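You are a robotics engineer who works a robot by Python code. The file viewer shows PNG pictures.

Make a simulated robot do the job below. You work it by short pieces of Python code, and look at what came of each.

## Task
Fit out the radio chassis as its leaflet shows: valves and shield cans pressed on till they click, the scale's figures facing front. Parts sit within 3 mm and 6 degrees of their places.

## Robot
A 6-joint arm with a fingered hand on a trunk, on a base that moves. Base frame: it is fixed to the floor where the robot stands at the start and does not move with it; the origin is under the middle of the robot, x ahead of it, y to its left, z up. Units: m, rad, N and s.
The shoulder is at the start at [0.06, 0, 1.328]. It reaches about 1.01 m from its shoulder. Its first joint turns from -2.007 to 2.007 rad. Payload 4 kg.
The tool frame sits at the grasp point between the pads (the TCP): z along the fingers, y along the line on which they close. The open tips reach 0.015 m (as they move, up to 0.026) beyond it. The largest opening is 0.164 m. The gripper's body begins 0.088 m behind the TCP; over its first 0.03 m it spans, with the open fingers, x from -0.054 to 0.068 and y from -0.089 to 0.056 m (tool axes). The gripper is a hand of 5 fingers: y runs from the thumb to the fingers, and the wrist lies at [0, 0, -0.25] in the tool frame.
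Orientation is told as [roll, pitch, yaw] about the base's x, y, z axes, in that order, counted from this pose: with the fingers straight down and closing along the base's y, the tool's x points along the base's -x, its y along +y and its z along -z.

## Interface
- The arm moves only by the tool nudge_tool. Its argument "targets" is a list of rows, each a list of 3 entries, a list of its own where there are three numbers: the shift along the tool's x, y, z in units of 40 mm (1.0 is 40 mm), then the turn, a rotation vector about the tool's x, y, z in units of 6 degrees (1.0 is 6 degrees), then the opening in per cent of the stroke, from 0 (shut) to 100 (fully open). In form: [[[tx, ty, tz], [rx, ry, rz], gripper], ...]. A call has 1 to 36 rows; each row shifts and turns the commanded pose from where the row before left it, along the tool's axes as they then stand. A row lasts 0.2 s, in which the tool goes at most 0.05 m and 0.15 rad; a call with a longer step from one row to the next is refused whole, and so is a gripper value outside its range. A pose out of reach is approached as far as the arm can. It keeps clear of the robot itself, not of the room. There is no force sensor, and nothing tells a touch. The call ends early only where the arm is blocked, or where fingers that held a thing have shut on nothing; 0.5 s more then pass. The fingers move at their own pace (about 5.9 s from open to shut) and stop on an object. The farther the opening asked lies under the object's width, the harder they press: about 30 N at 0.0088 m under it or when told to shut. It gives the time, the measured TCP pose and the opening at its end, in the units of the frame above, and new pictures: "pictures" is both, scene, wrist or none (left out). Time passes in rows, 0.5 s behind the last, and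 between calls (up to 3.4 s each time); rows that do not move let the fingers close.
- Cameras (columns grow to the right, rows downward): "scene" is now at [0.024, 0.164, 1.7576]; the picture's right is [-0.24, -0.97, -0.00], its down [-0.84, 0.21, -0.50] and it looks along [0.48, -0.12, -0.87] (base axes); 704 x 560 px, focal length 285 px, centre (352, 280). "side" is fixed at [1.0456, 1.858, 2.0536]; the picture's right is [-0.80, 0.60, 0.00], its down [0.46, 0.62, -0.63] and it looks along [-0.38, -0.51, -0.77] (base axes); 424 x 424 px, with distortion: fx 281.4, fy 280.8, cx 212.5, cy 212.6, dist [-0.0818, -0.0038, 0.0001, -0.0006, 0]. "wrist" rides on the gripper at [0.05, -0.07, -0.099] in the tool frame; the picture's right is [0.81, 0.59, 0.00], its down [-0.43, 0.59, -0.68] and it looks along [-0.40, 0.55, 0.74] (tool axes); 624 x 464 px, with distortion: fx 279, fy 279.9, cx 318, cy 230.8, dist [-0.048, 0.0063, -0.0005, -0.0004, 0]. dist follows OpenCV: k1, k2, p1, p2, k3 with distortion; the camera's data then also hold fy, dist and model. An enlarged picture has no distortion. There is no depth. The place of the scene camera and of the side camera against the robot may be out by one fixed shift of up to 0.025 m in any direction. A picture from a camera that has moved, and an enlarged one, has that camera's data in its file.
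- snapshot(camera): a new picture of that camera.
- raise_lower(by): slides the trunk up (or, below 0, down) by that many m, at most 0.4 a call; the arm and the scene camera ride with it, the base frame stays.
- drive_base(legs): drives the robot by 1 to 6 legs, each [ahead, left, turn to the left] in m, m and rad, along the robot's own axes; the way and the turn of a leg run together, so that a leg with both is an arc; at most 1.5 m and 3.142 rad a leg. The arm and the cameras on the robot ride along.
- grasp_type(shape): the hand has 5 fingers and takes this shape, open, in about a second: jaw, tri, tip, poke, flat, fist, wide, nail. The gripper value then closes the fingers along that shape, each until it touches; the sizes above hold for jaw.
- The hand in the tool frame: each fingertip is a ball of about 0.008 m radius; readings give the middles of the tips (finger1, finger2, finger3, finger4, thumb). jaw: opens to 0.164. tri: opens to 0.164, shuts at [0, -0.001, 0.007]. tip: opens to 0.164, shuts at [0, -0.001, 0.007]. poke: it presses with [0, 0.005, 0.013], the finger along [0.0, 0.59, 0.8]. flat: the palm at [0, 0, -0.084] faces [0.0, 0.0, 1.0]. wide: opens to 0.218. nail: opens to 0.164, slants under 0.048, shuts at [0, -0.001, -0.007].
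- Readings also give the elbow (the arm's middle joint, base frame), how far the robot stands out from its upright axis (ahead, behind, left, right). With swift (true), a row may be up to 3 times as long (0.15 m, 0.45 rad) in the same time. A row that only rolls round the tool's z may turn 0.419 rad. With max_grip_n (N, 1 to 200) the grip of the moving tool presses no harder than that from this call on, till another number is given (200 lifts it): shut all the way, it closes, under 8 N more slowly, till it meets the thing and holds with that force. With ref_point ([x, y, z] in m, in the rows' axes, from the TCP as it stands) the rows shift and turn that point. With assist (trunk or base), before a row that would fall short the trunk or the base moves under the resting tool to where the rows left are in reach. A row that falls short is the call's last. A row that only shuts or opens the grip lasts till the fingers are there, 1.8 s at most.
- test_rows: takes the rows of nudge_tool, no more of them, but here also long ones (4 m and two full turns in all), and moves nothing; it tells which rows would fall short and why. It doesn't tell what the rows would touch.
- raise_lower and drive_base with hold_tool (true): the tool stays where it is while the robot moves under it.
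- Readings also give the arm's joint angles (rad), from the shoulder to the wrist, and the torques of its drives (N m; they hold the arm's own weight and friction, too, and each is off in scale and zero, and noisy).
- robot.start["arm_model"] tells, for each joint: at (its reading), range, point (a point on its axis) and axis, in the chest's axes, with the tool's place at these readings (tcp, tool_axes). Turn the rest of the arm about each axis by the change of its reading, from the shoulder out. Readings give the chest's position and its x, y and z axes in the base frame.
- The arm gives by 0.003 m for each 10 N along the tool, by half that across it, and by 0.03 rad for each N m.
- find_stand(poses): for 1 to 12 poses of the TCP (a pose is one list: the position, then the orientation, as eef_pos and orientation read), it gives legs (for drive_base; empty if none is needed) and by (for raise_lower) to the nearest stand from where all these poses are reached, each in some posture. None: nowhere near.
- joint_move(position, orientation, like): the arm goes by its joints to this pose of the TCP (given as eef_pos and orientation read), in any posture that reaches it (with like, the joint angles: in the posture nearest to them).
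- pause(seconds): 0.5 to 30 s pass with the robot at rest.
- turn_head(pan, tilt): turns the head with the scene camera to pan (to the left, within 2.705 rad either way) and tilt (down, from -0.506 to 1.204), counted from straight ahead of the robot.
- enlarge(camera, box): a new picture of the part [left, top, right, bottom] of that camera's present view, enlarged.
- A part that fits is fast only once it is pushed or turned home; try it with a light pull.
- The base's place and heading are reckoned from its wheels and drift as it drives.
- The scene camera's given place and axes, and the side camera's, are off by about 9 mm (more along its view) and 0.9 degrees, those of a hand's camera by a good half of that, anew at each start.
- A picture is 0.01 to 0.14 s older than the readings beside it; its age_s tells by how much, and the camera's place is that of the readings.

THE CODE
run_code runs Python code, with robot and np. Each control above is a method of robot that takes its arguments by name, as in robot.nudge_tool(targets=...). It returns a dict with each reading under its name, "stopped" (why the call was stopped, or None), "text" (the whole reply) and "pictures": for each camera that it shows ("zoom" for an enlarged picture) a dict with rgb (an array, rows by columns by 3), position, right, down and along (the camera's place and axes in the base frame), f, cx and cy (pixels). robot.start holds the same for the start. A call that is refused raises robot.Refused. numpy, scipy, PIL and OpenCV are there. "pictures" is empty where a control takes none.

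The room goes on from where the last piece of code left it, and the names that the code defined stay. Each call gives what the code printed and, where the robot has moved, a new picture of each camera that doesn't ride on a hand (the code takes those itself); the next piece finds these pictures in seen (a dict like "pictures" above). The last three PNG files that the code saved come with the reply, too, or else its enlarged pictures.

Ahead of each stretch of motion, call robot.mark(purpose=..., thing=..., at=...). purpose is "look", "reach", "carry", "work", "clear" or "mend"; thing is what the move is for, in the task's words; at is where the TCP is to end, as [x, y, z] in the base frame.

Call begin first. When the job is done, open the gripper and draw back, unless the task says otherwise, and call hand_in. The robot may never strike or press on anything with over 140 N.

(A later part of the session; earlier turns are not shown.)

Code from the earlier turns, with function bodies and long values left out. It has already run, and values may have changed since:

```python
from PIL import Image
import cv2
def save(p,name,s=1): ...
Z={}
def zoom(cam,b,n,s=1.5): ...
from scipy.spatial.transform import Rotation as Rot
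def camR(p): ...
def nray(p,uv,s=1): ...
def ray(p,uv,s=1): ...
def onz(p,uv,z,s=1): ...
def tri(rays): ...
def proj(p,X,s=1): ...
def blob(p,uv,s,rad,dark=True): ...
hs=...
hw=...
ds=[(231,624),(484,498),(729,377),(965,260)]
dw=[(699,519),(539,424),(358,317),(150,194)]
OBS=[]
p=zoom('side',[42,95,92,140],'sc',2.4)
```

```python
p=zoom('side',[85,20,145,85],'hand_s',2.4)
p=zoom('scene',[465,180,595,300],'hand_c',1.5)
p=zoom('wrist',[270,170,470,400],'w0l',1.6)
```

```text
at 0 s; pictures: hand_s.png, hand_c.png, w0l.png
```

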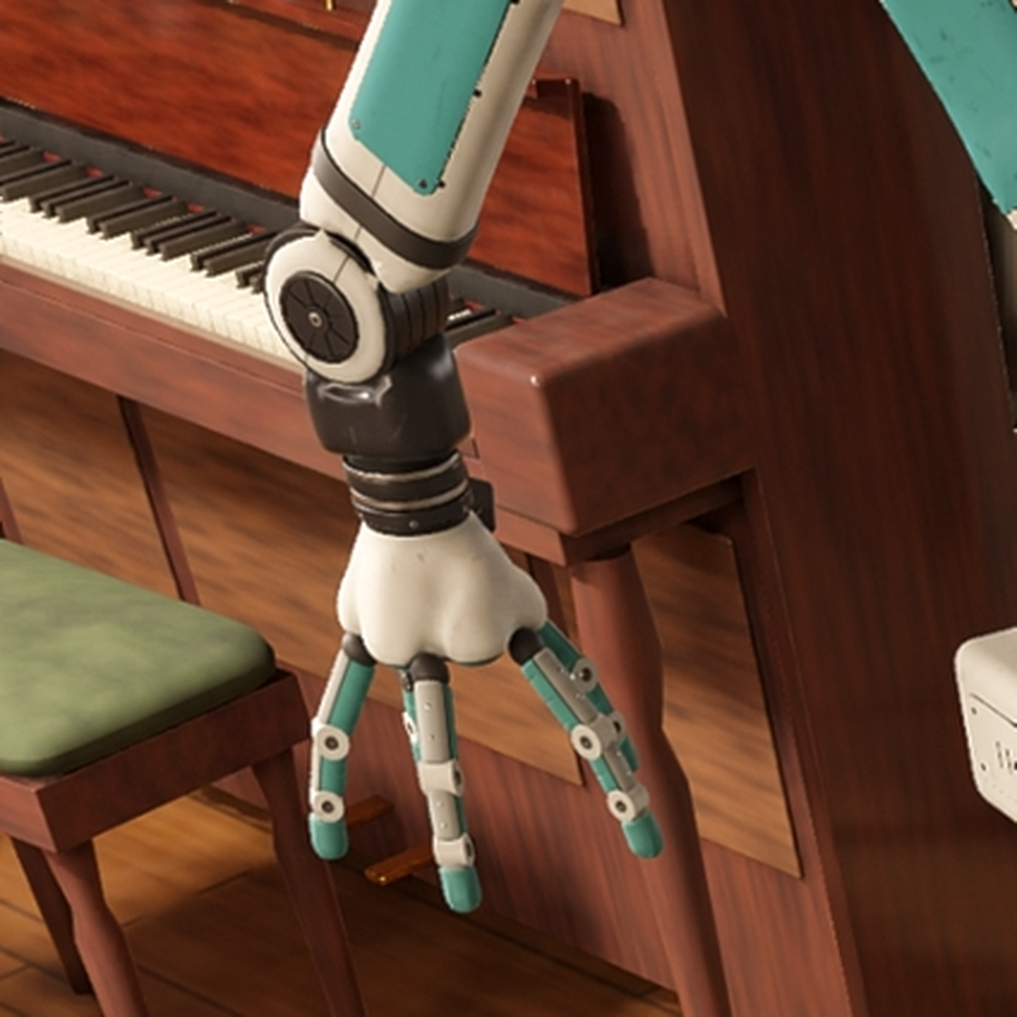

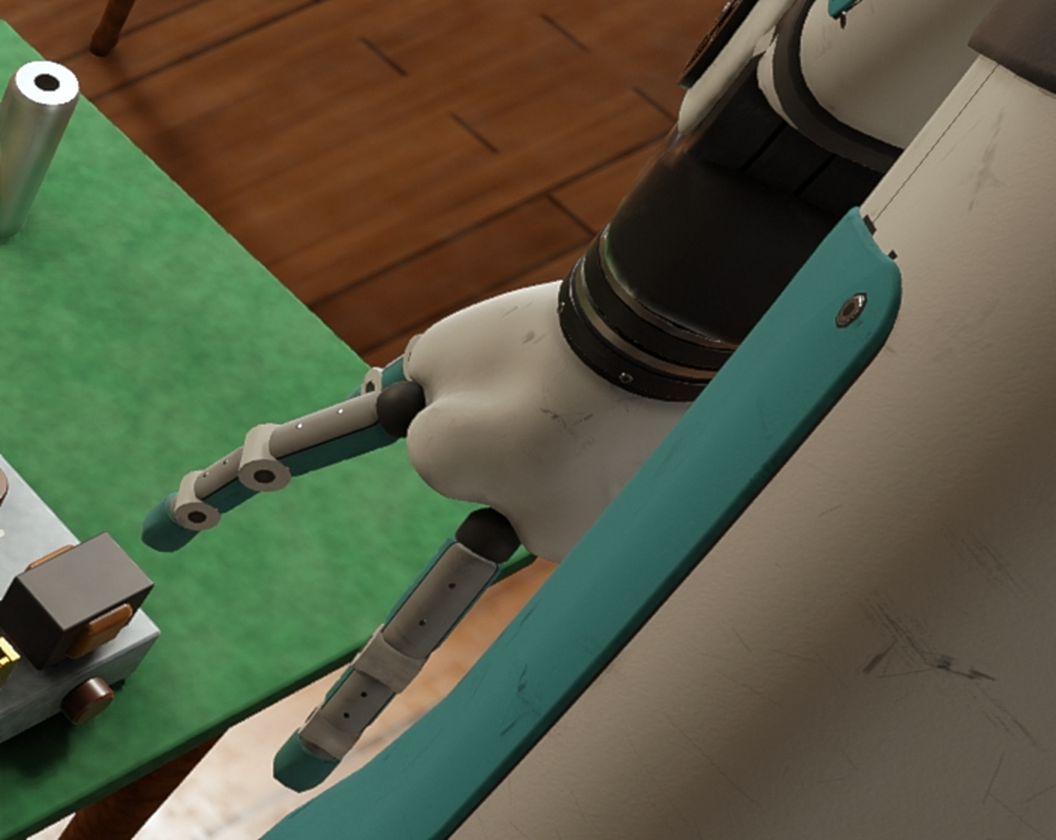

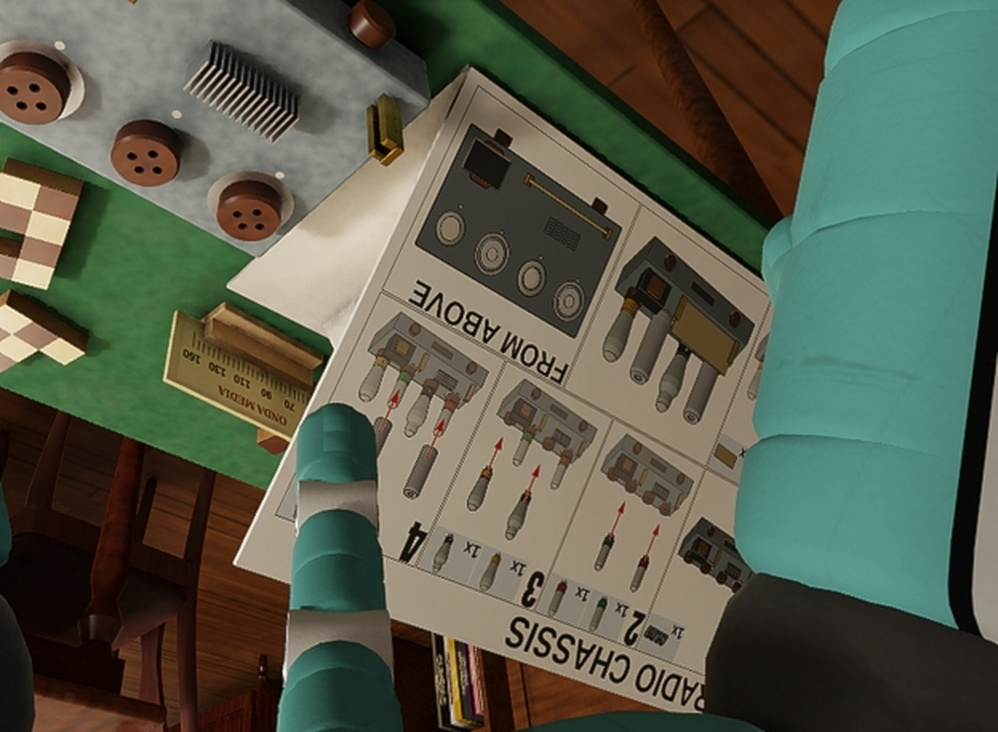

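```python
R0=np.diag([-1.,1,-1])
def Rof(o): return Rot.from_euler('xyz',o).as_matrix()@R0
def Ryaw(deg): return Rof([0,0,np.radians(deg)])
def oof(R): return Rot.from_matrix(R@R0).as_euler('xyz')
ST=dict(P=np.array([0.34,-0.351,1.10]),R=Ryaw(0),g=100.,last=robot.start)
META={n:dict(P=np.array(robot.start['eef_pos']),R=Rof(robot.start['orientation']),stop=0) for n in Z}
NSTOP=[0]; LOG=[]
def zoom(cam,b,n,s=1.5):
    r=robot.enlarge(camera=cam,box=[int(round(x)) for x in b])
    p=r['pictures']['zoom'];Z[n]=p;p['cam']=cam
    META[n]=dict(P=np.array(ST['last']['eef_pos']),R=Rof(ST['last']['orientation']),stop=NSTOP[0])
    if s: save(p,n+'.png',s)
    return p
def snap(cam,n,s=1.6):
    r=robot.snapshot(camera=cam);p=r['pictures'][cam];Z[n]=p;p['cam']=cam
    META[n]=dict(P=np.array(ST['last']['eef_pos']),R=Rof(ST['last']['orientation']),stop=NSTOP[0])
    if s: save(p,n+'.png',s)
    return p
for n,p in Z.items():
    p['cam']='scene' if p['position'][2]>1.5 and p['position'][2]<2 else ('side' if p['position'][2]>2 else 'wrist')
def rows_from(poses,gs):
    P,R=ST['P'].copy(),ST['R'].copy();rows=[]
    for (p,r),g in zip(poses,gs):
        t=R.T@(p-P)/0.04; w=Rot.from_matrix(R.T@r).as_rotvec()/np.radians(6)
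        rows.append([t.tolist(),w.tolist(),float(g)]);P,R=p,r
    return rows
def plan(way,R1=None,vmax=0.04,wmax=0.11,rr=(0,1),nmin=1,smooth=3):
    pts=np.array([ST['P']]+[np.array(w,float) for w in way])
    if R1 is None: R1=ST['R']
    for k in range(smooth if len(pts)>2 else 0):
        q=[pts[0]]
        for a,b in zip(pts[:-1],pts[1:]): q+= [0.75*a+0.25*b,0.25*a+0.75*b]
        q.append(pts[-1]);pts=np.array(q)
    d=np.r_[0,np.cumsum(np.linalg.norm(np.diff(pts,axis=0),axis=1)+1e-12)];L=d[-1]
    w=Rot.from_matrix(ST['R'].T@R1).as_rotvec();A=np.linalg.norm(w)
    n=nmin
    while True:
        k=np.arange(n)+0.5;v=np.minimum(1,np.minimum(k,n-k)/3.);s=np.cumsum(v)/v.sum()
        u=np.clip((s-rr[0])/(rr[1]-rr[0]),0,1)
        if np.diff(np.r_[0,s]).max()*L<=vmax and np.diff(np.r_[0,u]).max()*A<=wmax: break
        n+=1
    return [(np.array([np.interp(si*L,d,pts[:,j]) for j in range(3)]),ST['R']@Rot.from_rotvec(w*ui).as_matrix()) for si,ui in zip(s,u)]
def report(r):
    print('t',r['time'],'stopped',r['stopped'],'pos',r['eef_pos'],'cmd',ST['P'],'ori(deg)',np.degrees(r['orientation']).round(2),'cmd',np.degrees(oof(ST['R'])).round(2),'w',r['grip_width'])
    print('  tq',r['joint torques'],'q',r['joint angles'],'chest',r['chest position'])
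def run(poses,g=None,quiet=False,**kw):
    gs=[ST['g'] if g is None else g]*len(poses) if not isinstance(g,list) else g
    rows=rows_from(poses,gs)
    r=robot.nudge_tool(targets=rows,**kw)
    ST['P'],ST['R']=poses[-1][0].copy(),poses[-1][1].copy();ST['g']=gs[-1];ST['last']=r;NSTOP[0]+=1
    LOG.append(dict(r=r,P=ST['P'].copy(),R=ST['R'].copy(),stop=NSTOP[0]))
    if not quiet: report(r)
    if r['stopped']: print(r['text'])
    return r
def go(way,R1=None,g=None,vmax=0.04,wmax=0.11,rr=(0,1),nmin=1,**kw):
    return run(plan(way,R1,vmax,wmax,rr,nmin),g,**kw)
def pct(w): return 100*w/0.164
ps=plan([(0.39,0.22,1.075)],Ryaw(-9))
print(len(ps)); print(robot.test_rows(targets=rows_from(ps,[30]*len(ps)))['text'])
robot.mark(purpose='reach',thing='red valve',at=[0.422,0.364,0.875])
r=run(ps,pct(0.07))
print(r['text'])
p=snap('wrist','w1')
```

```text
18
every row is in reach
fingertips at the last pose, as now bent (base frame): [[0.3, 0.206, 1.068], [0.348, 0.3, 1.068], [0.452, 0.284, 1.068], [0.468, 0.179, 1.068], [0.374, 0.131, 1.068]]
t 4.8 stopped None pos [0.3878, 0.2188, 1.0754] cmd [0.39  0.22  1.075] ori(deg) [ 0.06  0.   -9.17] cmd [ 0.  0. -9.] w 0.071
  tq [-0.04, -13.71, 0.01, -5.31, 0.02, -0.16, -0.02] q [-0.588, 0.323, 0.0, 2.269, 0.0, 0.548, -0.824] chest [0.0006, 0.0024, 1.3274]
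time: 4.8
eef_pos: [0.3878, 0.2188, 1.0754]
orientation: [0.001, 0.0, -0.16]
grip_width: 0.071
shape: jaw
fingertips: [[0.0417, -0.0142, 0.006], [0.0254, 0.035, 0.0063], [-0.025, 0.0338, 0.0058], [-0.0411, -0.0139, 0.0054], [0.0001, -0.0428, 0.0065]]
joint angles: [-0.588, 0.323, 0.0, 2.269, 0.0, 0.548, -0.824]
joint torques: [-0.04, -13.71, 0.01, -5.31, 0.02, -0.16, -0.02]
elbow: [0.1828, 0.0849, 1.6508]
joints allow a turn about the tool's z of: [3.84, -2.094]
trunk travel left (down, up): [-0.856, 0.134]
robot x, y, heading: [0.0002, 0.0026, 0.003]
stands out: [0.464, 0.308, 0.308, 0.308]
chest position: [0.0006, 0.0024, 1.3274]
chest axes: [[1.0, 0.0, -0.0009], [0.0, 1.0, -0.0016], [0.0009, 0.0016, 1.0]]
head pan, tilt: [-0.244, 1.049]
at 5 s; pictures: scene, side, w1.png
```

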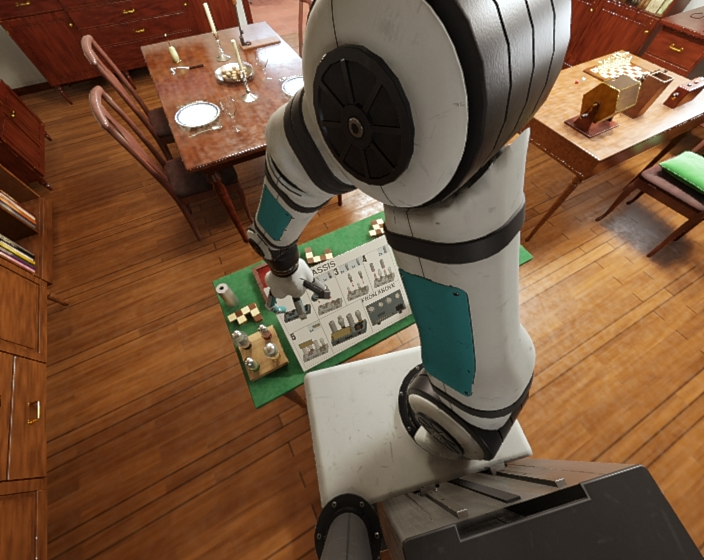

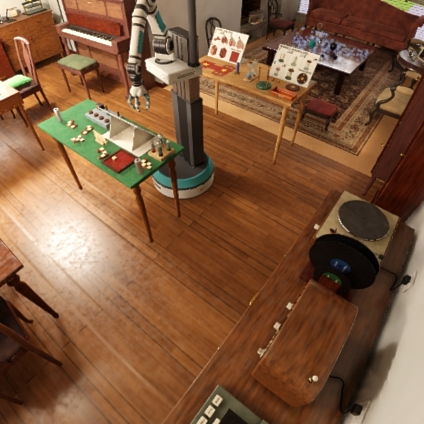

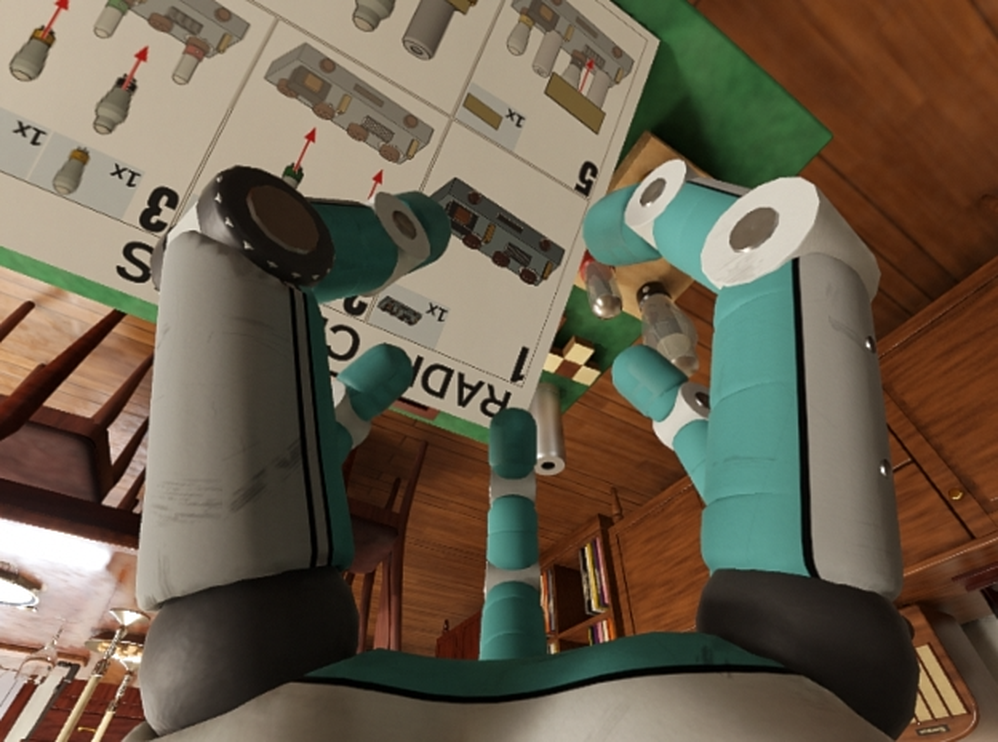

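```python
p=zoom('scene',[255,255,340,325],'hand_c1',1.5)
p=zoom('side',[118,75,160,117],'hand_s1',2.4)
p=zoom('wrist',[280,130,480,310],'w1v',1.6)
print(Z['w1']['position'],Z['w1v']['position'],Z['hand_c1']['position'],Z['hand_c1']['along'])
```

```text
[0.3276 0.1596 1.1721] [0.3276 0.1596 1.1721] [0.0243 0.1676 1.7573] [ 0.4829 -0.1223 -0.8671]
at 5 s; pictures: hand_c1.png, hand_s1.png, w1v.png
```

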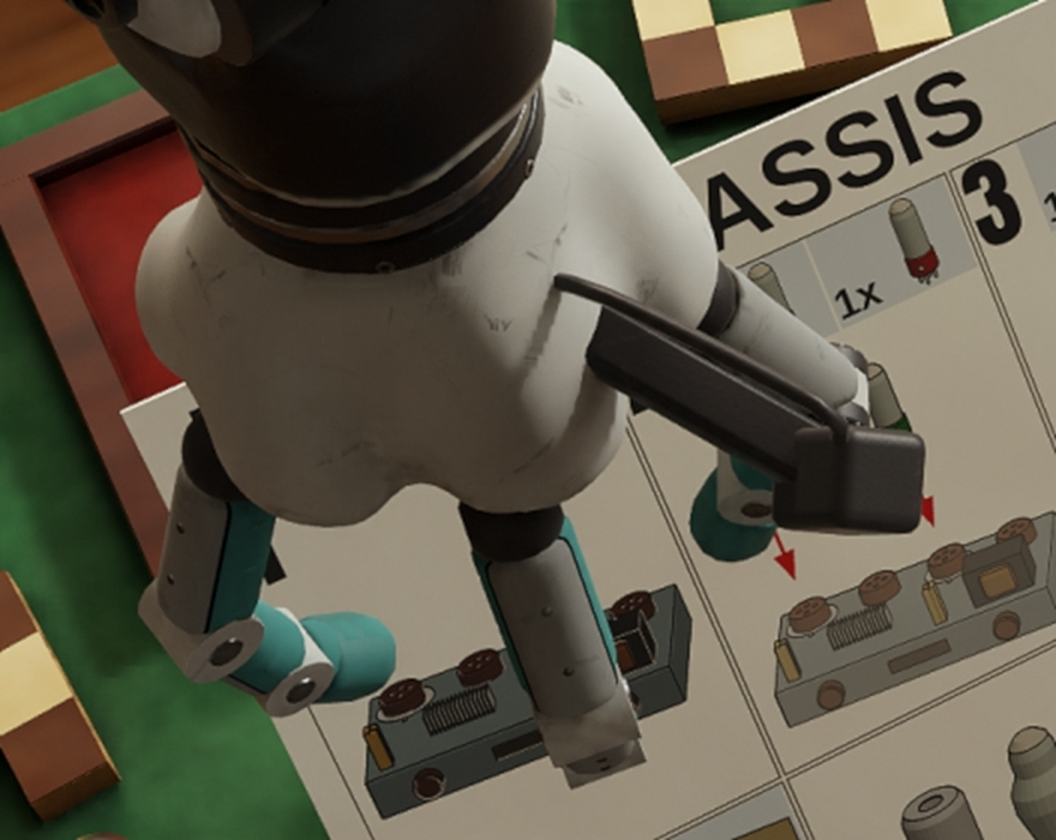

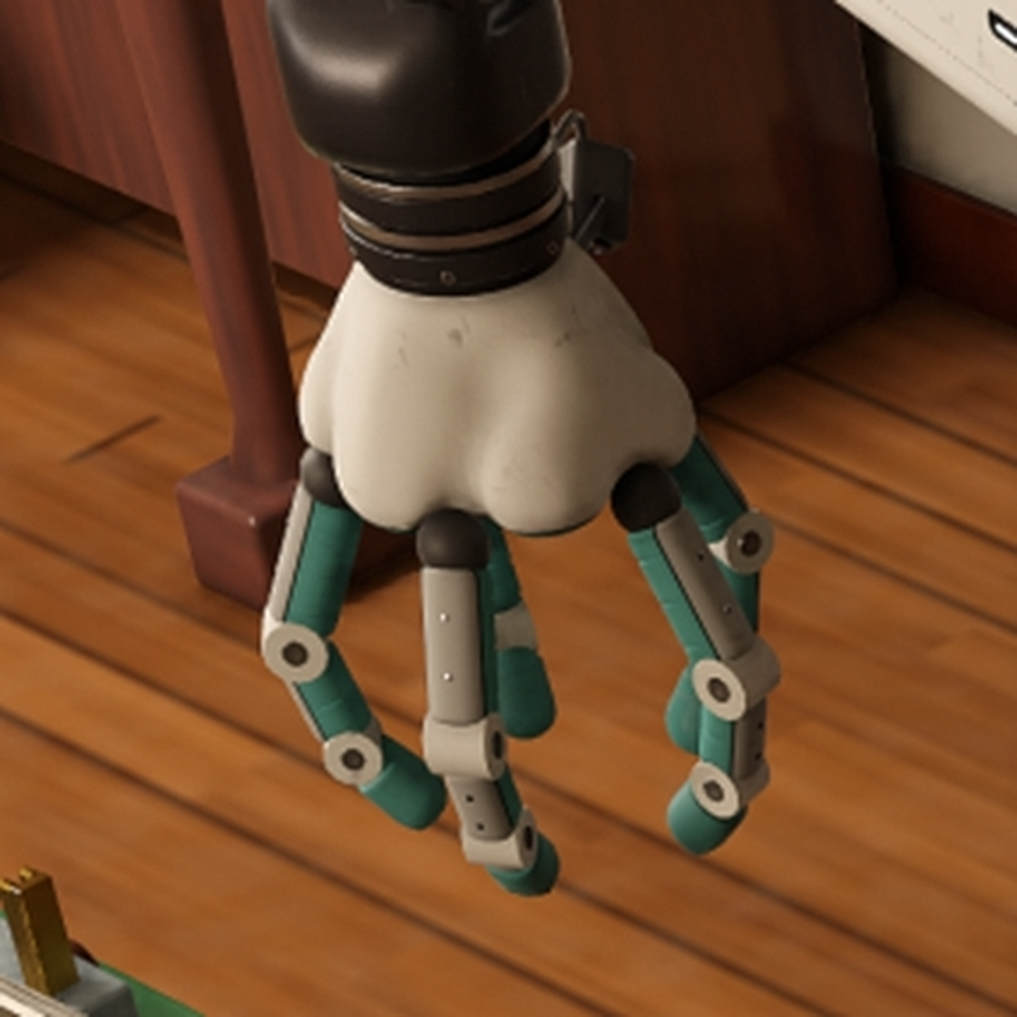

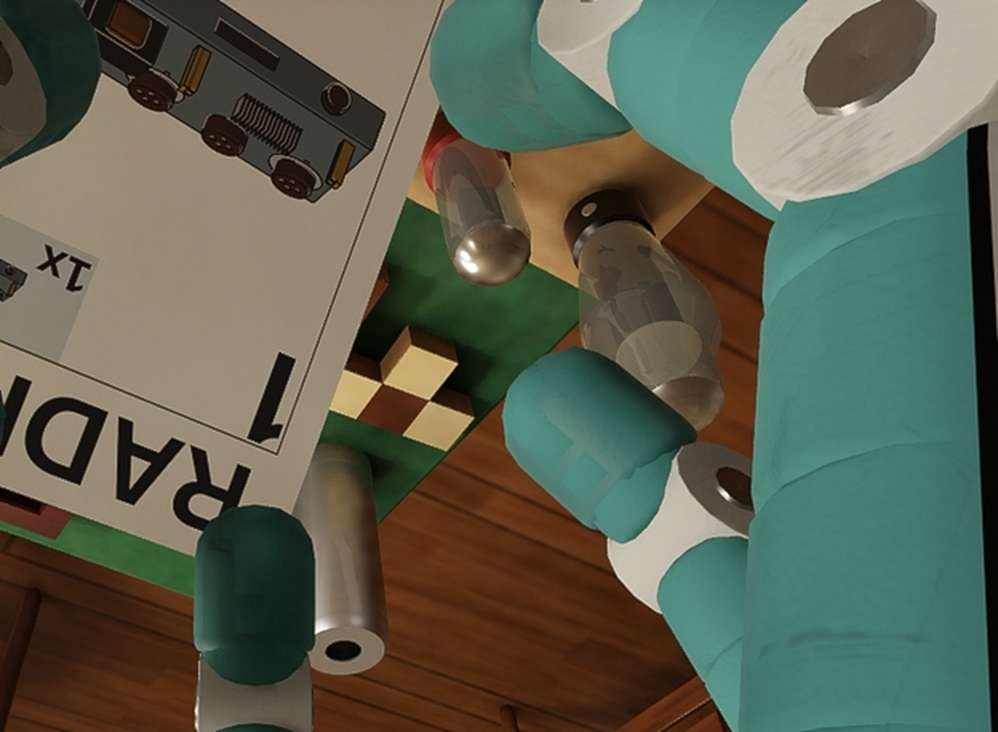

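```python
p=zoom('wrist',[250,0,540,215],'w1a',1.6)
p=zoom('wrist',[0,0,290,215],'w1b',1.6)
p=zoom('wrist',[80,80,570,440],'w1f',1.6)
```

```text
at 5 s; pictures: w1a.png, w1b.png, w1f.png
```

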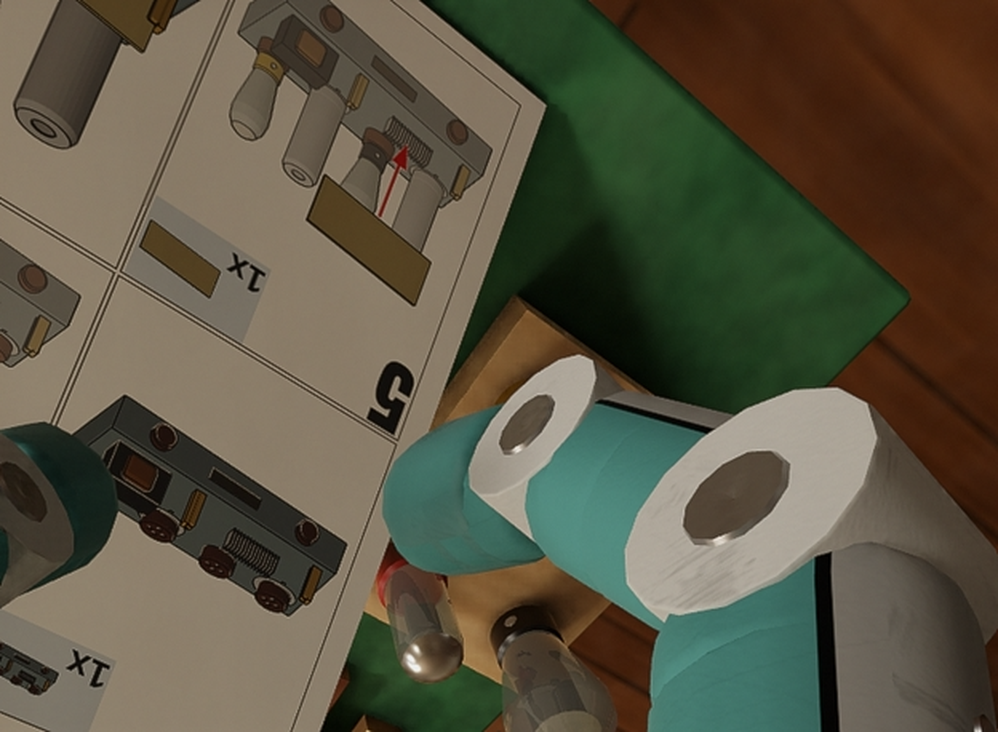

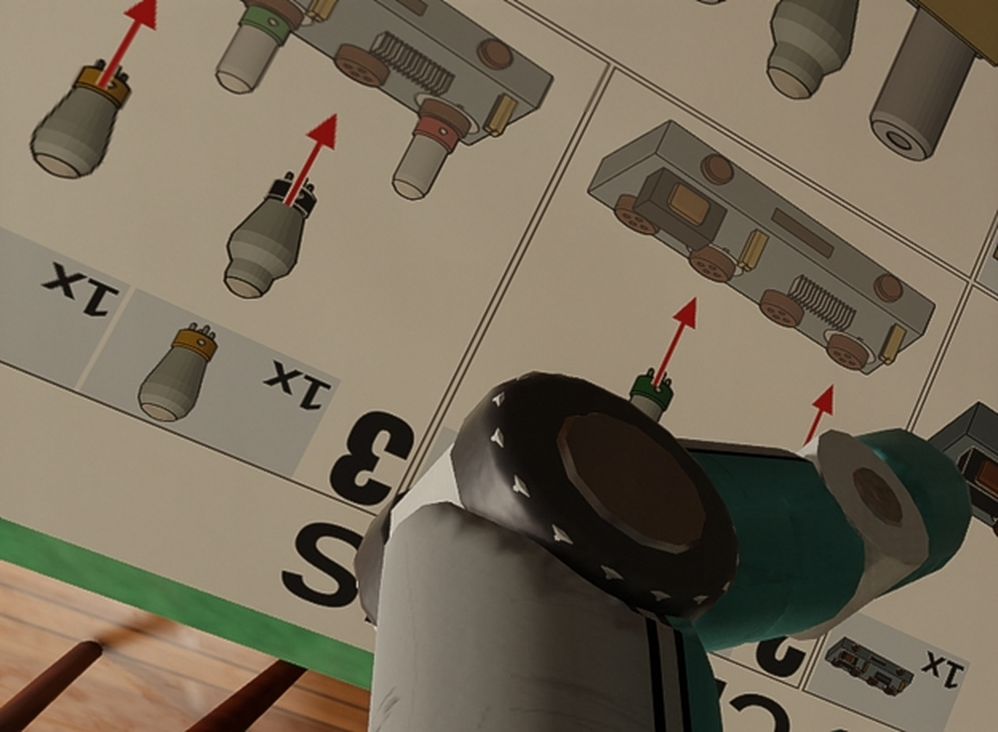

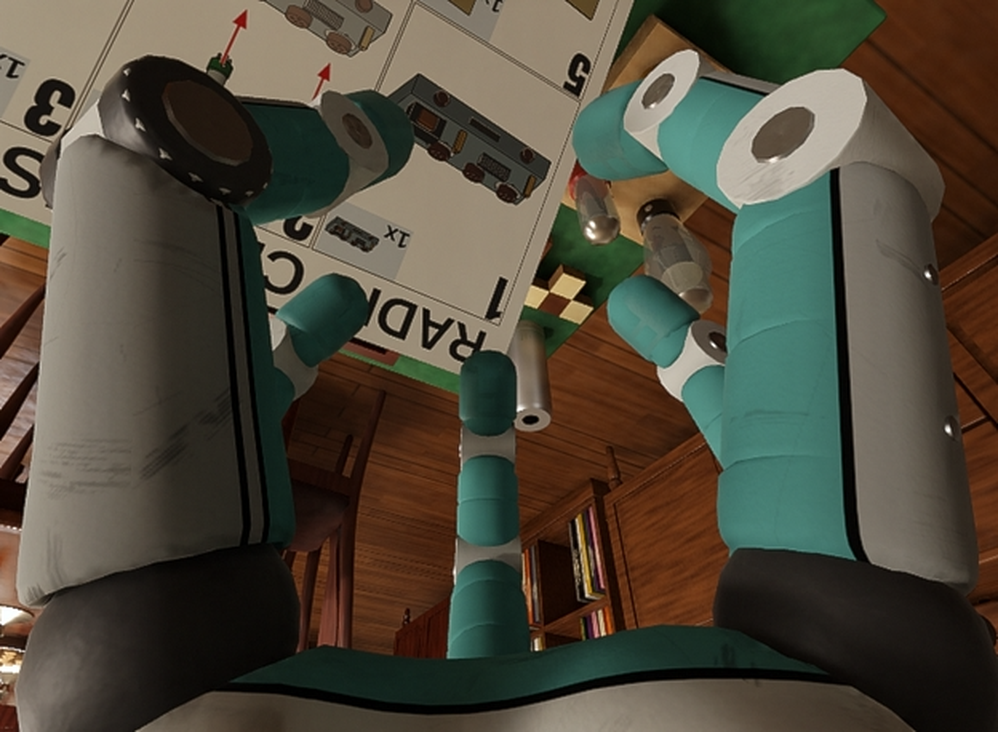

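```python
r=robot.snapshot(camera='wrist'); print(r.keys()); print(r['text'])
print({k:v for k,v in r['pictures']['wrist'].items() if k!='rgb'})
for n in ['w0','w1','w1f']:
    p=Z[n];m=META[n]
    print(n,m['R'].T@(p['position']-m['P']));print((m['R'].T@camR(p)).T)
print([m for m in dir(robot) if not m.startswith('_')])
print(robot.test_rows(targets=[[[0,0,0],[0,0,0],ST['g']]]))
```

```text
dict_keys(['stopped', 'text', 'taken', 'pictures'])
taken
{'position': array([0.3276, 0.1596, 1.1721]), 'right': array([-0.7049,  0.7093, -0.0007]), 'down': array([0.5213, 0.5188, 0.6775]), 'along': array([ 0.4809,  0.4772, -0.7355]), 'f': 279.0, 'cx': 318.0, 'cy': 230.8, 'fy': 279.9, 'dist': array([-0.048 ,  0.0063, -0.0005, -0.0004,  0.    ]), 'model': 'radial', 'age_s': 0.017}
w0 [ 0.0501 -0.0697 -0.0988]
[[ 0.8089  0.588  -0.0014]
 [-0.4325  0.5937 -0.6785]
 [-0.3981  0.5495  0.7346]]
w1 [ 0.05   -0.0679 -0.0968]
[[ 0.8089  0.5879  0.0013]
 [-0.432   0.5959 -0.6769]
 [-0.3987  0.547   0.736 ]]
w1f [ 0.05   -0.0679 -0.0968]
[[ 0.8089  0.5879  0.0013]
 [-0.432   0.5959 -0.6769]
 [-0.3987  0.547   0.736 ]]
['Refused', 'start']
{'stopped': None, 'text': 'every row is in reach\nfingertips at the last pose, as now bent (base frame): [[0.346, 0.213, 1.069], [0.369, 0.259, 1.069], [0.419, 0.25, 1.069], [0.427, 0.2, 1.069], [0.382, 0.178, 1.069]]', 'every row is in reach': '', 'fingertips at the last pose, as now bent (base frame)': [[0.346, 0.213, 1.069], [0.369, 0.259, 1.069], [0.419, 0.25, 1.069], [0.427, 0.2, 1.069], [0.382, 0.178, 1.069]], 'pictures': {}}
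at 5 s; pictures: scene, side
```

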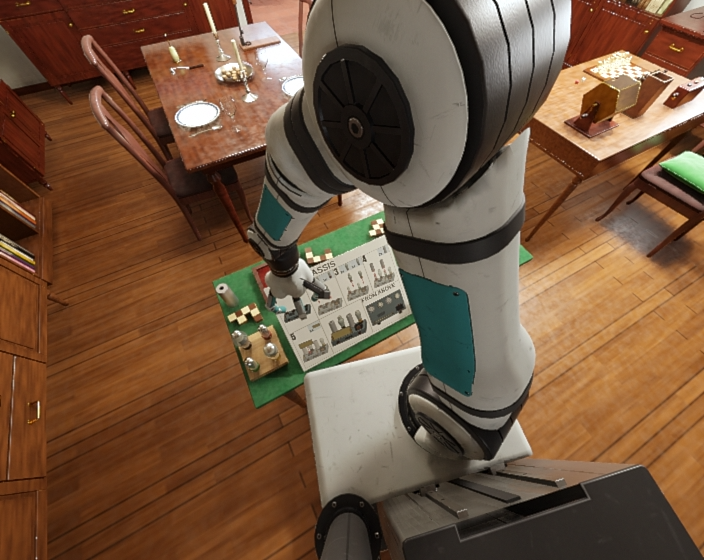

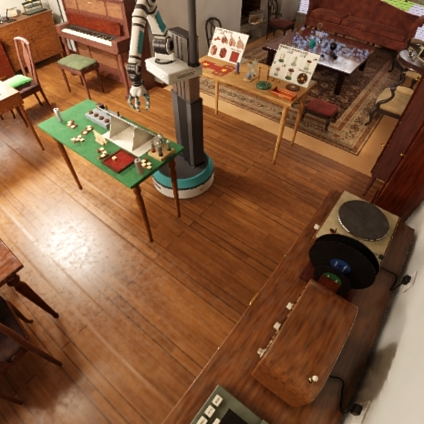

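```python
a36=np.radians(36);sp,cp=0.6775,0.7355
TC=np.array([0.086*np.sin(a36),-0.086*np.cos(a36),-0.099])
RC=np.array([[np.cos(a36),np.sin(a36),0],[-np.sin(a36)*cp,np.cos(a36)*cp,-sp],[-np.sin(a36)*sp,np.cos(a36)*sp,cp]]).T
def orth(R):
    u,_,v=np.linalg.svd(R);return u@v
RC=orth(RC)
def toolpose(p):
    R=orth(camR(p))@RC.T; return np.array(p['position'])-R@TC,R
CAL=dict(scene=np.zeros(6),side=np.zeros(6),wrist=np.zeros(6)); DST={}
def cpose(n,cal=None,dst=None):
    p=Z[n];c=(cal or CAL)[p['cam']]
    if 'R' not in p: p['R']=orth(camR(p))
    R=p['R'];d=(DST if dst is None else dst).get((p['cam'],META[n]['stop']))
    if d is not None: c=c+d
    return np.array(p['position'])+R@c[:3],R@Rot.from_rotvec(c[3:]).as_matrix()
def PJ(n,X,s=1,pose=None):
    p=Z[n];o,R=pose or cpose(n);c=(np.asarray(X,float)-o)@R;x,y=c[...,0]/c[...,2],c[...,1]/c[...,2]
    if 'dist' in p:
        k1,k2,p1,p2,k3=p['dist'];r2=x*x+y*y;k=1+k1*r2+k2*r2*r2
        x,y=x*k+2*p1*x*y+p2*(r2+2*x*x),y*k+p1*(r2+2*y*y)+2*p2*x*y
    return np.stack([p['f']*x+p['cx'],p.get('fy',p['f'])*y+p['cy']],-1)*s-0.5
def RY(n,uv,s=1):
    o,R=cpose(n);d=R@nray(Z[n],(np.array(uv,float)+0.5)/s);return o,d/np.linalg.norm(d)
def OZ(n,uv,z,s=1):
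    o,d=RY(n,uv,s);return o+d*(z-o[2])/d[2]
def ix(uv,s): return (np.array(uv,float)+0.5)/s-0.5
OBS=[(a,b,c,0.5) for a,b,c in OBS]
def add(name,*items,sg=1.0):
    for n,uv,s in items: OBS.append((n,name,ix(uv,s),sg))
add('canL',('valv',(187,65),1),('s2',(554,681),2.2),('w1v',(343,650),1.6))
add('canR',('canR',(553,236),1.5),('sc',(292,349),2.4),('w0',(9,342),1.6))
add('blkBR',('v0',(705,124),1.5),('sv',(236,697),2.4),sg=2)
add('blkFL',('v0',(442,786),1.5),('sv',(905,619),2.4),sg=2)
add('blkFR',('v0',(892,553),1.5),('w1a',(524,304),1.6),sg=2)
add('LTR',('leaf',(519,35),1),('s2',(135,131),2.2),('w0l',(234,565),1.6),sg=1.5)
add('LTL',('leaf',(74,232),1),('s2',(549,346),2.2),('hand_c1',(121,411),1.5),sg=1.5)
add('LBR',('lab',(918,520),1.5),('w0l',(471,66),1.6))
add('LBL',('valv',(590,469),1),('w1a',(546,106),1.6))
add('scTR',('w0s',(172,408),1.5),('s2',(95,364),2.2),sg=2.5)
add('dotK',('v0',(454,350),1.5),('w1v',(589,210),1.6))
for i,uv in enumerate([(237,265),(178,233),(121,203),(66,173)]):
    its=[('c1',np.mean(hs[i],0),1.5),('s2',uv,2.2)]
    if i<3: its.append(('w0c',np.mean(hw[i],0),1.5))
    add(f'sc{i}',*its)
add('ck1',('v0',(284,41),1.5),('w1v',(384,383),1.6))
add('ck2',('v0',(314,107),1.5),('w1v',(413,344),1.6))
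add('ck3',('v0',(172,21),1.5),('w1v',(445,451),1.6),('s2',(680,768),2.2),sg=1.5)
add('ck4',('v0',(202,86),1.5),('w1v',(473,417),1.6),('s2',(703,749),2.2),sg=1.5)
add('lf1',('l2',(370,646),1.5),('w1b',(832,384),1.6),('w0l',(658,524),1.6))
add('lf2',('l2',(524,587),1.5),('w1b',(695,296),1.6),('w0l',(624,501),1.6))
add('lf3',('l2',(823,431),1.5),('w1b',(335,113),1.6),('w0l',(539,464),1.6))
add('lf4',('l5',(390,245),1.5),('w1b',(972,281),1.6),('w1a',(117,272),1.6))
add('lf5',('l5',(533,270),1.5),('w1b',(899,139),1.6),('w1a',(43,127),1.6),('w0l',(691,417),1.6))
import scipy.sparse as sps
LEVEL=[[f'h{i}{j}' for i in range(4) for j in range(4)],[f'd{i}' for i in range(4)],['canL','canR'],['LTR','LTL'],['LBR','LBL'],['blkBR','blkFL','blkFR'],['ck1','ck2','ck3','ck4']]
EXTRA=[]
def BA(verbose=True,sp=0.0003,sr=0.0006):
    global PT
    from collections import defaultdict
    by=defaultdict(list)
    for o in OBS: by[o[1]].append(o)
    names=[k for k,v in by.items() if len({(Z[o[0]]['cam'],META[o[0]]['stop'] if Z[o[0]]['cam']=='wrist' else 0) for o in v})>1]
    idx={k:i for i,k in enumerate(names)}
    X=np.array([tri([RY(o[0],o[2]) for o in by[k]])[0] for k in names])
    pics=defaultdict(list)
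    for o in OBS:
        if o[1] in idx: pics[o[0]].append(o)
    pa={n:(np.array([idx[o[1]] for o in v]),np.array([o[2] for o in v]),np.array([o[3] for o in v])) for n,v in pics.items()}
    stops=sorted({(Z[n]['cam'],META[n]['stop']) for n in pics if Z[n]['cam']!='side'})
    cams=['scene','side','wrist'];nc=18+6*len(stops)
    pri=np.r_[[.018]*3,[.012]*3,[.018]*3,[.012]*3,[.004]*3,[.007]*3,np.tile([sp]*3+[sr]*3,len(stops))]
    lv=[[idx[k] for k in g if k in idx] for g in LEVEL];lv=[g for g in lv if len(g)>1]
    def un(x): return {c:x[6*i:6*i+6] for i,c in enumerate(cams)},{s:x[18+6*i:24+6*i] for i,s in enumerate(stops)},x[nc:].reshape(-1,3)
    def f(x):
        cal,dst,X=un(x);out=[]
        for n,(ii,uv,sg) in pa.items(): out.append(((PJ(n,X[ii],1,cpose(n,cal,dst))-uv)/sg[:,None]).ravel())
        for g in lv: out.append((X[g,2]-X[g,2].mean())/0.0002)
        for e in EXTRA: out.append(np.ravel(e(cal,X,idx)))
        out.append(x[:nc]/pri);return np.concatenate(out)
    x=np.r_[np.concatenate([CAL[c] for c in cams]),np.concatenate([DST.get(s,np.zeros(6)) for s in stops]),X.ravel()]
    no=sum(2*len(v[0]) for v in pa.values())
    for it in range(7):
        r=f(x)
        if it in(0,2,4):
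            J=np.empty((len(r),len(x)))
            for k in range(len(x)):
                y=x.copy();y[k]+=1e-6;J[:,k]=(f(y)-r)/1e-6
        w=np.ones(len(r))
        if it>0: w[:no]=1/(1+(r[:no]/2.5)**2)
        H=J.T@(J*w[:,None]);x=x-np.linalg.solve(H,J.T@(w*r))
    r=f(x);sd=np.sqrt(np.diag(np.linalg.inv(H)));cal,dst,X=un(x)
    CAL.update(cal);DST.update(dst);PT=dict(zip(names,X))
    if verbose:
        for i,c in enumerate(cams): print(c,cal[c],'+-',sd[6*i:6*i+6])
        k=0
        for n,(ii,uv,sg) in pa.items():
            e=np.linalg.norm(r[k:k+2*len(ii)].reshape(-1,2),axis=1);k+=2*len(ii)
            print(n,len(ii),round(float(np.median(e)),2),[(names[i],round(float(q),1)) for i,q in zip(ii,e) if q>3.5][:6],end='; ')
        print()
        if verbose>1:
            for s in stops: print(s,dst[s])
BA(2)
for k,v in PT.items(): print(k,v)
```

```text
scene [ 0.0003  0.0039  0.0356  0.0062 -0.0064 -0.0099] +- [0.0047 0.0049 0.0044 0.0044 0.0023 0.0017]
side [ 0.0021  0.0024  0.0202  0.0015  0.0089 -0.004 ] +- [0.0071 0.0098 0.01   0.005  0.0042 0.0027]
wrist [ 0.0019  0.0021 -0.0014  0.0024  0.0066 -0.0054] +- [0.0038 0.0038 0.0038 0.0032 0.0026 0.0027]
c1 22 0.13 []; w0c 21 0.19 []; valv 2 0.88 []; s2 10 0.57 []; w1v 6 0.73 [('ck1', 28.5), ('ck2', 29.5)]; canR 1 0.36 []; sc 1 1.3 []; w0 1 0.86 []; v0 8 0.27 []; sv 2 0.64 []; w1a 4 0.53 []; leaf 2 0.44 []; w0l 6 0.34 []; hand_c1 1 0.21 []; lab 1 0.13 []; w0s 1 0.02 []; l2 3 0.25 []; w1b 5 0.34 []; l5 2 0.38 []; 
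('scene', 0) [-0.      0.      0.     -0.0001 -0.0001 -0.    ]
('scene', 1) [ 0.     -0.      0.      0.0001  0.0001  0.    ]
('wrist', 0) [ 0.     -0.0001  0.      0.0001  0.      0.    ]
('wrist', 1) [-0.      0.0001 -0.     -0.0001  0.     -0.0001]
h00 [ 0.5256 -0.1597  0.8382]
h01 [ 0.5316 -0.1498  0.8382]
h02 [ 0.5395 -0.156   0.8382]
h03 [ 0.5358 -0.1653  0.8382]
d0 [ 0.5057 -0.165   0.8238]
h10 [ 0.5438 -0.2274  0.8382]
h11 [ 0.5499 -0.2174  0.8382]
h12 [ 0.5578 -0.2235  0.8382]
h13 [ 0.5541 -0.2328  0.8382]
d1 [ 0.5239 -0.2328  0.8238]
h20 [ 0.5622 -0.295   0.8382]
h21 [ 0.5683 -0.285   0.8382]
h22 [ 0.5762 -0.2911  0.8382]
h23 [ 0.5725 -0.3004  0.8382]
d2 [ 0.5429 -0.3003  0.8238]
h30 [ 0.5805 -0.3626  0.8382]
h31 [ 0.5867 -0.3526  0.8382]
d3 [ 0.5605 -0.3679  0.8239]
canL [0.5822 0.4813 0.8862]
canR [ 0.8197 -0.4899  0.8863]
blkBR [0.4504 0.3464 0.8001]
blkFL [0.2831 0.4294 0.8001]
blkFR [0.3158 0.3086 0.8001]
LTR [ 0.5887 -0.0842  0.9997]
LTL [0.4776 0.3203 0.9997]
LBR [ 0.3874 -0.14    0.785 ]
LBL [0.2755 0.2643 0.7851]
scTR [ 0.6721 -0.0786  0.8482]
dotK [0.395  0.4166 0.8123]
sc0 [ 0.5331 -0.1576  0.838 ]
sc1 [ 0.5515 -0.2252  0.8381]
sc2 [ 0.5699 -0.2929  0.8381]
sc3 [ 0.5884 -0.3607  0.8376]
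ck1 [0.5081 0.4652 0.7919]
ck2 [0.4852 0.4574 0.792 ]
ck3 [0.5222 0.4972 0.792 ]
ck4 [0.4994 0.4891 0.792 ]
lf1 [0.4357 0.1717 0.9189]
lf2 [0.4437 0.1336 0.9164]
lf3 [0.4675 0.0553 0.9178]
lf4 [0.3971 0.1853 0.8826]
lf5 [0.3883 0.1488 0.8655]
at 5 s; pictures: none, as the robot has not moved
```

```python
OBS=[o for o in OBS if not(o[0]=='w1v' and o[1] in('ck1','ck2'))]
add('ck1',('w1v',(430,401),1.6));add('ck2',('w1v',(457,363),1.6))
BA(1)
TH=np.radians(15.25);U=np.array([np.cos(TH),np.sin(TH),0]);V=np.array([-np.sin(TH),np.cos(TH),0])
def uvz(X): return np.array([X@U,X@V,X[2]])
def T(*its):
    return tri([RY(n,uv,s) for n,uv,s in its])
for n,its in dict(red=[('v0',(577,160),1.5),('sv',(341,466),2.4),('w1v',(492,250),1.6)],black=[('v0',(272,242),1.5),('sv',(508,470),2.4),('w1v',(688,398),1.6)],green=[('v0',(415,560),1.5),('sv',(734,423),2.4)],yellow=[('v0',(665,400),1.5),('sv',(536,270),2.4)]).items():
    X,e=T(*its);print(n,X,e,uvz(X))
for n,uv in dict(red=(686,267),yellow=(742,552),green=(459,681)).items(): print(n,OZ('v0',uv,0.8115,1.5),OZ('v0',uv,0.809,1.5))
def truetool(n):
    P,R=toolpose(Z[n]);d=DST.get(('wrist',META[n]['stop']))
    if d is not None:
        Rc=orth(camR(Z[n]));R2=Rc@Rot.from_rotvec(d[3:]).as_matrix()@RC.T
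        return np.array(Z[n]['position'])+Rc@d[:3]-R2@TC,R2
    return P,R
P1,R1=truetool('w1f');print(P1,np.degrees(oof(R1)))
def intool(X): 
    t=R1.T@(X-P1);return t,np.hypot(*t[:2]),np.degrees(np.arctan2(t[1],t[0]))
# finger2 caps (scene sees the side facing finger1), wrist sees DIP cap
print(intool(T(('hand_c1',(301,689),1.5),('w1v',(738,486),1.6),('hand_s1',(528,839),2.4))[0]))
print(intool(T(('hand_c1',(226,651),1.5),('hand_s1',(497,748),2.4))[0]))
# finger 1 caps on the plane 9.5 mm beside the finger plane
az=np.radians(-18);er=np.array([np.cos(az),np.sin(az),0]);et=np.array([-np.sin(az),np.cos(az),0])
for n,uv,s in [('w1a',(736,497),1.6),('w1a',(526,422),1.6),('w0',(818,200),1.6),('w0',(785,72),1.6)]:
    P,R=truetool(n);o,d=RY(n,uv,s);o=R.T@(o-P);d=R.T@d
    for off in(-0.009,-0.011):
        X=o+d*(off-o@et)/(d@et);print(n,off,X@er,X[2])
# side view: finger 3 and finger1 joint centres
for az,pts in [(126,[(325,478),(294,653),(353,759),(420,803)]),(-18,[(646,496),(718,689),(713,791),(697,825)]),(54,[(452,540),(462,748),(495,840),(530,868)])]:
    az=np.radians(az);er=np.array([np.cos(az),np.sin(az),0]);et=np.array([-np.sin(az),np.cos(az),0])
    for uv in pts:
        o,d=RY('hand_s1',uv,2.4);o=R1.T@(o-P1);d=R1.T@d;X=o+d*(0-o@et)/(d@et);print(np.degrees(az),round(X@er,4),round(X[2],4),round(d@et,2))
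```

```text
scene [ 0.0017  0.0042  0.035   0.0066 -0.0077 -0.0095] +- [0.0046 0.0049 0.0044 0.0043 0.0022 0.0017]
side [ 0.0019  0.0029  0.0197  0.0017  0.0092 -0.0045] +- [0.0071 0.0098 0.01   0.005  0.0042 0.0027]
wrist [ 0.0019  0.0021 -0.0013  0.0028  0.0062 -0.0053] +- [0.0038 0.0038 0.0038 0.0032 0.0026 0.0026]
c1 22 0.12 []; w0c 21 0.18 []; valv 2 0.93 []; s2 10 0.55 []; w1v 6 0.63 []; canR 1 0.35 []; sc 1 1.23 []; w0 1 0.86 []; v0 8 0.27 []; sv 2 0.67 []; w1a 4 0.58 []; leaf 2 0.42 []; w0l 6 0.29 []; hand_c1 1 0.21 []; lab 1 0.1 []; w0s 1 0.02 []; l2 3 0.26 []; w1b 5 0.33 []; l5 2 0.39 []; 
red [0.415  0.3651 0.8726] [0.0005, 0.0, 0.0005] [0.4964 0.2431 0.8726]
black [0.3962 0.4336 0.905 ] [0.0009, 0.0014, 0.0022] [0.4963 0.3142 0.905 ]
green [0.3195 0.412  0.873 ] [0.0, 0.0] [0.4166 0.3134 0.873 ]
yellow [0.339  0.3441 0.8918] [0.0002, 0.0002] [0.4176 0.2429 0.8918]
red [0.4042 0.3532 0.8115] [0.4052 0.3537 0.809 ]
yellow [0.322  0.3458 0.8115] [0.3228 0.3463 0.809 ]
green [0.3055 0.4207 0.8115] [0.3063 0.4214 0.809 ]
[0.3887 0.2202 1.0732] [-0.0202 -0.039  -9.1729]
(array([0.019 , 0.0461, 0.0014]), np.float64(0.049902228294136305), np.float64(67.59143872539501))
(array([ 0.0041,  0.0496, -0.0186]), np.float64(0.049801463681911046), np.float64(85.293807574835))
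w1a -0.009 0.06903781359807765 -0.04854990522339602
w1a -0.011 0.06909405186699133 -0.05121986103159147
w1a -0.009 0.061276014721178114 -0.019649881962724686
w1a -0.011 0.061724183141117286 -0.02377913743338697
w0 -0.009 0.07566109872643163 -0.05242105695933961
w0 -0.011 0.07538293646500566 -0.05489552617839801
w0 -0.009 0.0860501625558086 -0.024551315276948413
w0 -0.011 0.0852474096751961 -0.0284330532630339
126.0 0.1095 -0.1395 0.38
126.0 0.1509 -0.1138 0.38
126.0 0.1309 -0.0733 0.37
126.0 0.0962 -0.0411 0.37
-18.0 0.0453 -0.0619 -0.76
-18.0 0.0573 0.0008 -0.74
-18.0 0.0494 0.0296 -0.74
-18.0 0.0419 0.0373 -0.74
54.0 -0.0217 -0.0605 -0.66
54.0 -0.0344 0.0053 -0.65
54.0 -0.0294 0.0328 -0.65
54.0 -0.0184 0.0388 -0.65
at 5 s; pictures: none, as the robot has not moved
```

```python
def fplane(n,uv,s,azd,off):
    az=np.radians(azd);er=np.array([np.cos(az),np.sin(az),0]);et=np.array([-np.sin(az),np.cos(az),0])
    o,d=RY(n,uv,s);o=R1.T@(o-P1);d=R1.T@d;sgn=np.sign(o@et);X=o+d*(sgn*off-o@et)/(d@et);return round(X@er,4),round(X[2],4),round(d@et,2)
for az,n,s,pts in [(198,'hand_s1',2.4,[(330,478),(294,653),(353,759),(418,801)]),(54,'hand_s1',2.4,[(646,496),(718,689),(713,791),(697,825)]),(54,'hand_c1',1.5,[(230,455),(226,651),(301,689),(362,652)])]:
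    print(az,[fplane(n,uv,s,az,off) for uv,off in zip(pts,[0,0.009,0.008,0])])
```

```text
198 [(np.float64(0.0452), np.float64(-0.0871), np.float64(0.89)), (np.float64(0.0645), np.float64(-0.0426), np.float64(0.88)), (np.float64(0.0553), np.float64(-0.0094), np.float64(0.87)), (np.float64(0.041), np.float64(0.0092), np.float64(0.87))]
54 [(np.float64(0.0504), np.float64(-0.0905), np.float64(-0.68)), (np.float64(0.0707), np.float64(-0.0439), np.float64(-0.68)), (np.float64(0.0615), np.float64(-0.0105), np.float64(-0.67)), (np.float64(0.0467), np.float64(0.0079), np.float64(-0.66))]
54 [(np.float64(0.0515), np.float64(-0.0881), np.float64(0.51)), (np.float64(0.0708), np.float64(-0.043), np.float64(0.48)), (np.float64(0.0617), np.float64(-0.0098), np.float64(0.46)), (np.float64(0.046), np.float64(0.0079), np.float64(0.46))]
at 5 s; pictures: none, as the robot has not moved
```

```python
def axr(n,uv,s,c):
    o,d=RY(n,uv,s);t=((np.array(c[:2])-o[:2])@d[:2])/(d[:2]@d[:2]);X=o+t*d
    e=X[:2]-c[:2];return round(float((d[0]*e[1]-d[1]*e[0])/np.linalg.norm(d[:2])),4),round(float(X[2]),4)
VC=dict(red=np.array([0.415,0.3651]),black=np.array([0.3965,0.433]),green=np.array([0.3195,0.412]),yellow=np.array([0.339,0.3441]))
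for k,pts in dict(red=[(295,470),(389,465),(313,590),(409,585),(314,630),(430,618),(323,683),(437,670)],black=[(454,470),(563,465),(457,505),(572,500),(438,560),(611,555),(441,590),(615,585),(465,660),(610,660),(497,730),(608,720),(505,780),(615,772)],yellow=[(484,262),(588,255),(471,310),(622,300),(476,345),(627,340),(500,415),(627,420),(628,480),(637,490),(638,530)],green=[(687,428),(781,422),(704,560),(801,555),(700,585),(811,575),(710,635),(818,628)]).items():
    print(k,[axr('sv',uv,2.4,VC[k]) for uv in pts])
ZB=0.8001
def dome(r,zc,h=None,n=6): return [(r*np.cos(a),zc+(h or r)*np.sin(a)) for a in np.linspace(0,np.pi/2,n)]
PROF=dict(red=[(0.016,0),(0.016,0.02),(0.0135,0.02)]+dome(0.0135,0.071),
 black=[(0.016,0),(0.016,0.02),(0.014,0.02),(0.024,0.066),(0.024,0.076),(0.0155,0.093)]+dome(0.0155,0.104),
 yellow=[(0.016,0),(0.016,0.02),(0.014,0.02),(0.022,0.072)]+dome(0.022,0.08,0.026))
PROF['green']=PROF['red']
def overlay(n,items,s=1.5,name=None,crop=None,pts=None):
    im=np.array(Image.fromarray(np.asarray(Z[n]['rgb']).astype(np.uint8)).resize((int(Z[n]['rgb'].shape[1]*s),int(Z[n]['rgb'].shape[0]*s)),Image.LANCZOS))
    a=np.linspace(0,2*np.pi,49)[:-1]
    for it in items:
        c,prof=it[0],it[1];R=it[2] if len(it)>2 and it[2] is not None else np.eye(3);col=it[3] if len(it)>3 else (255,0,255)
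        for r,z in prof:
            X=np.array(c)+np.stack([r*np.cos(a),r*np.sin(a),z+0*a],1)@R.T
            for q in PJ(n,X,s): cv2.circle(im,(int(q[0]*16),int(q[1]*16)),12,col,-1,cv2.LINE_AA,4)
    for X in (pts if pts is not None else []):
        q=PJ(n,X,s);cv2.circle(im,(int(q[0]*16),int(q[1]*16)),28,(0,255,255),-1,cv2.LINE_AA,4)
    Image.fromarray(im).save(name or n+'_o.png')
its=[(np.r_[VC[k],ZB],PROF[k]) for k in VC]
overlay('sv',its,2.4);overlay('v0',its,1.5);overlay('w1v',its,1.6)
```

```text
red [(0.0122, 0.8735), (-0.0127, 0.8708), (0.0137, 0.8339), (-0.0122, 0.8309), (0.0155, 0.8206), (-0.0162, 0.819), (0.0159, 0.8025), (-0.0155, 0.8012)]
black [(0.0147, 0.9063), (-0.0136, 0.9035), (0.0155, 0.8952), (-0.0145, 0.8922), (0.0229, 0.8787), (-0.0224, 0.8732), (0.0235, 0.869), (-0.0222, 0.8634), (0.0205, 0.8453), (-0.0178, 0.839), (0.0153, 0.8207), (-0.0147, 0.8191), (0.0155, 0.8035), (-0.0144, 0.8013)]
yellow [(0.0137, 0.8963), (-0.0145, 0.8947), (0.0193, 0.8816), (-0.0218, 0.8792), (0.0196, 0.8702), (-0.0216, 0.8661), (0.0163, 0.8464), (-0.0183, 0.8398), (-0.0161, 0.8197), (-0.0181, 0.816), (-0.0167, 0.8023)]
green [(0.0128, 0.873), (-0.0126, 0.8719), (0.0133, 0.829), (-0.0134, 0.8273), (0.0154, 0.8208), (-0.0154, 0.8203), (0.0146, 0.8035), (-0.0154, 0.802)]
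at 5 s; pictures: sv_o.png, v0_o.png, w1v_o.png
```

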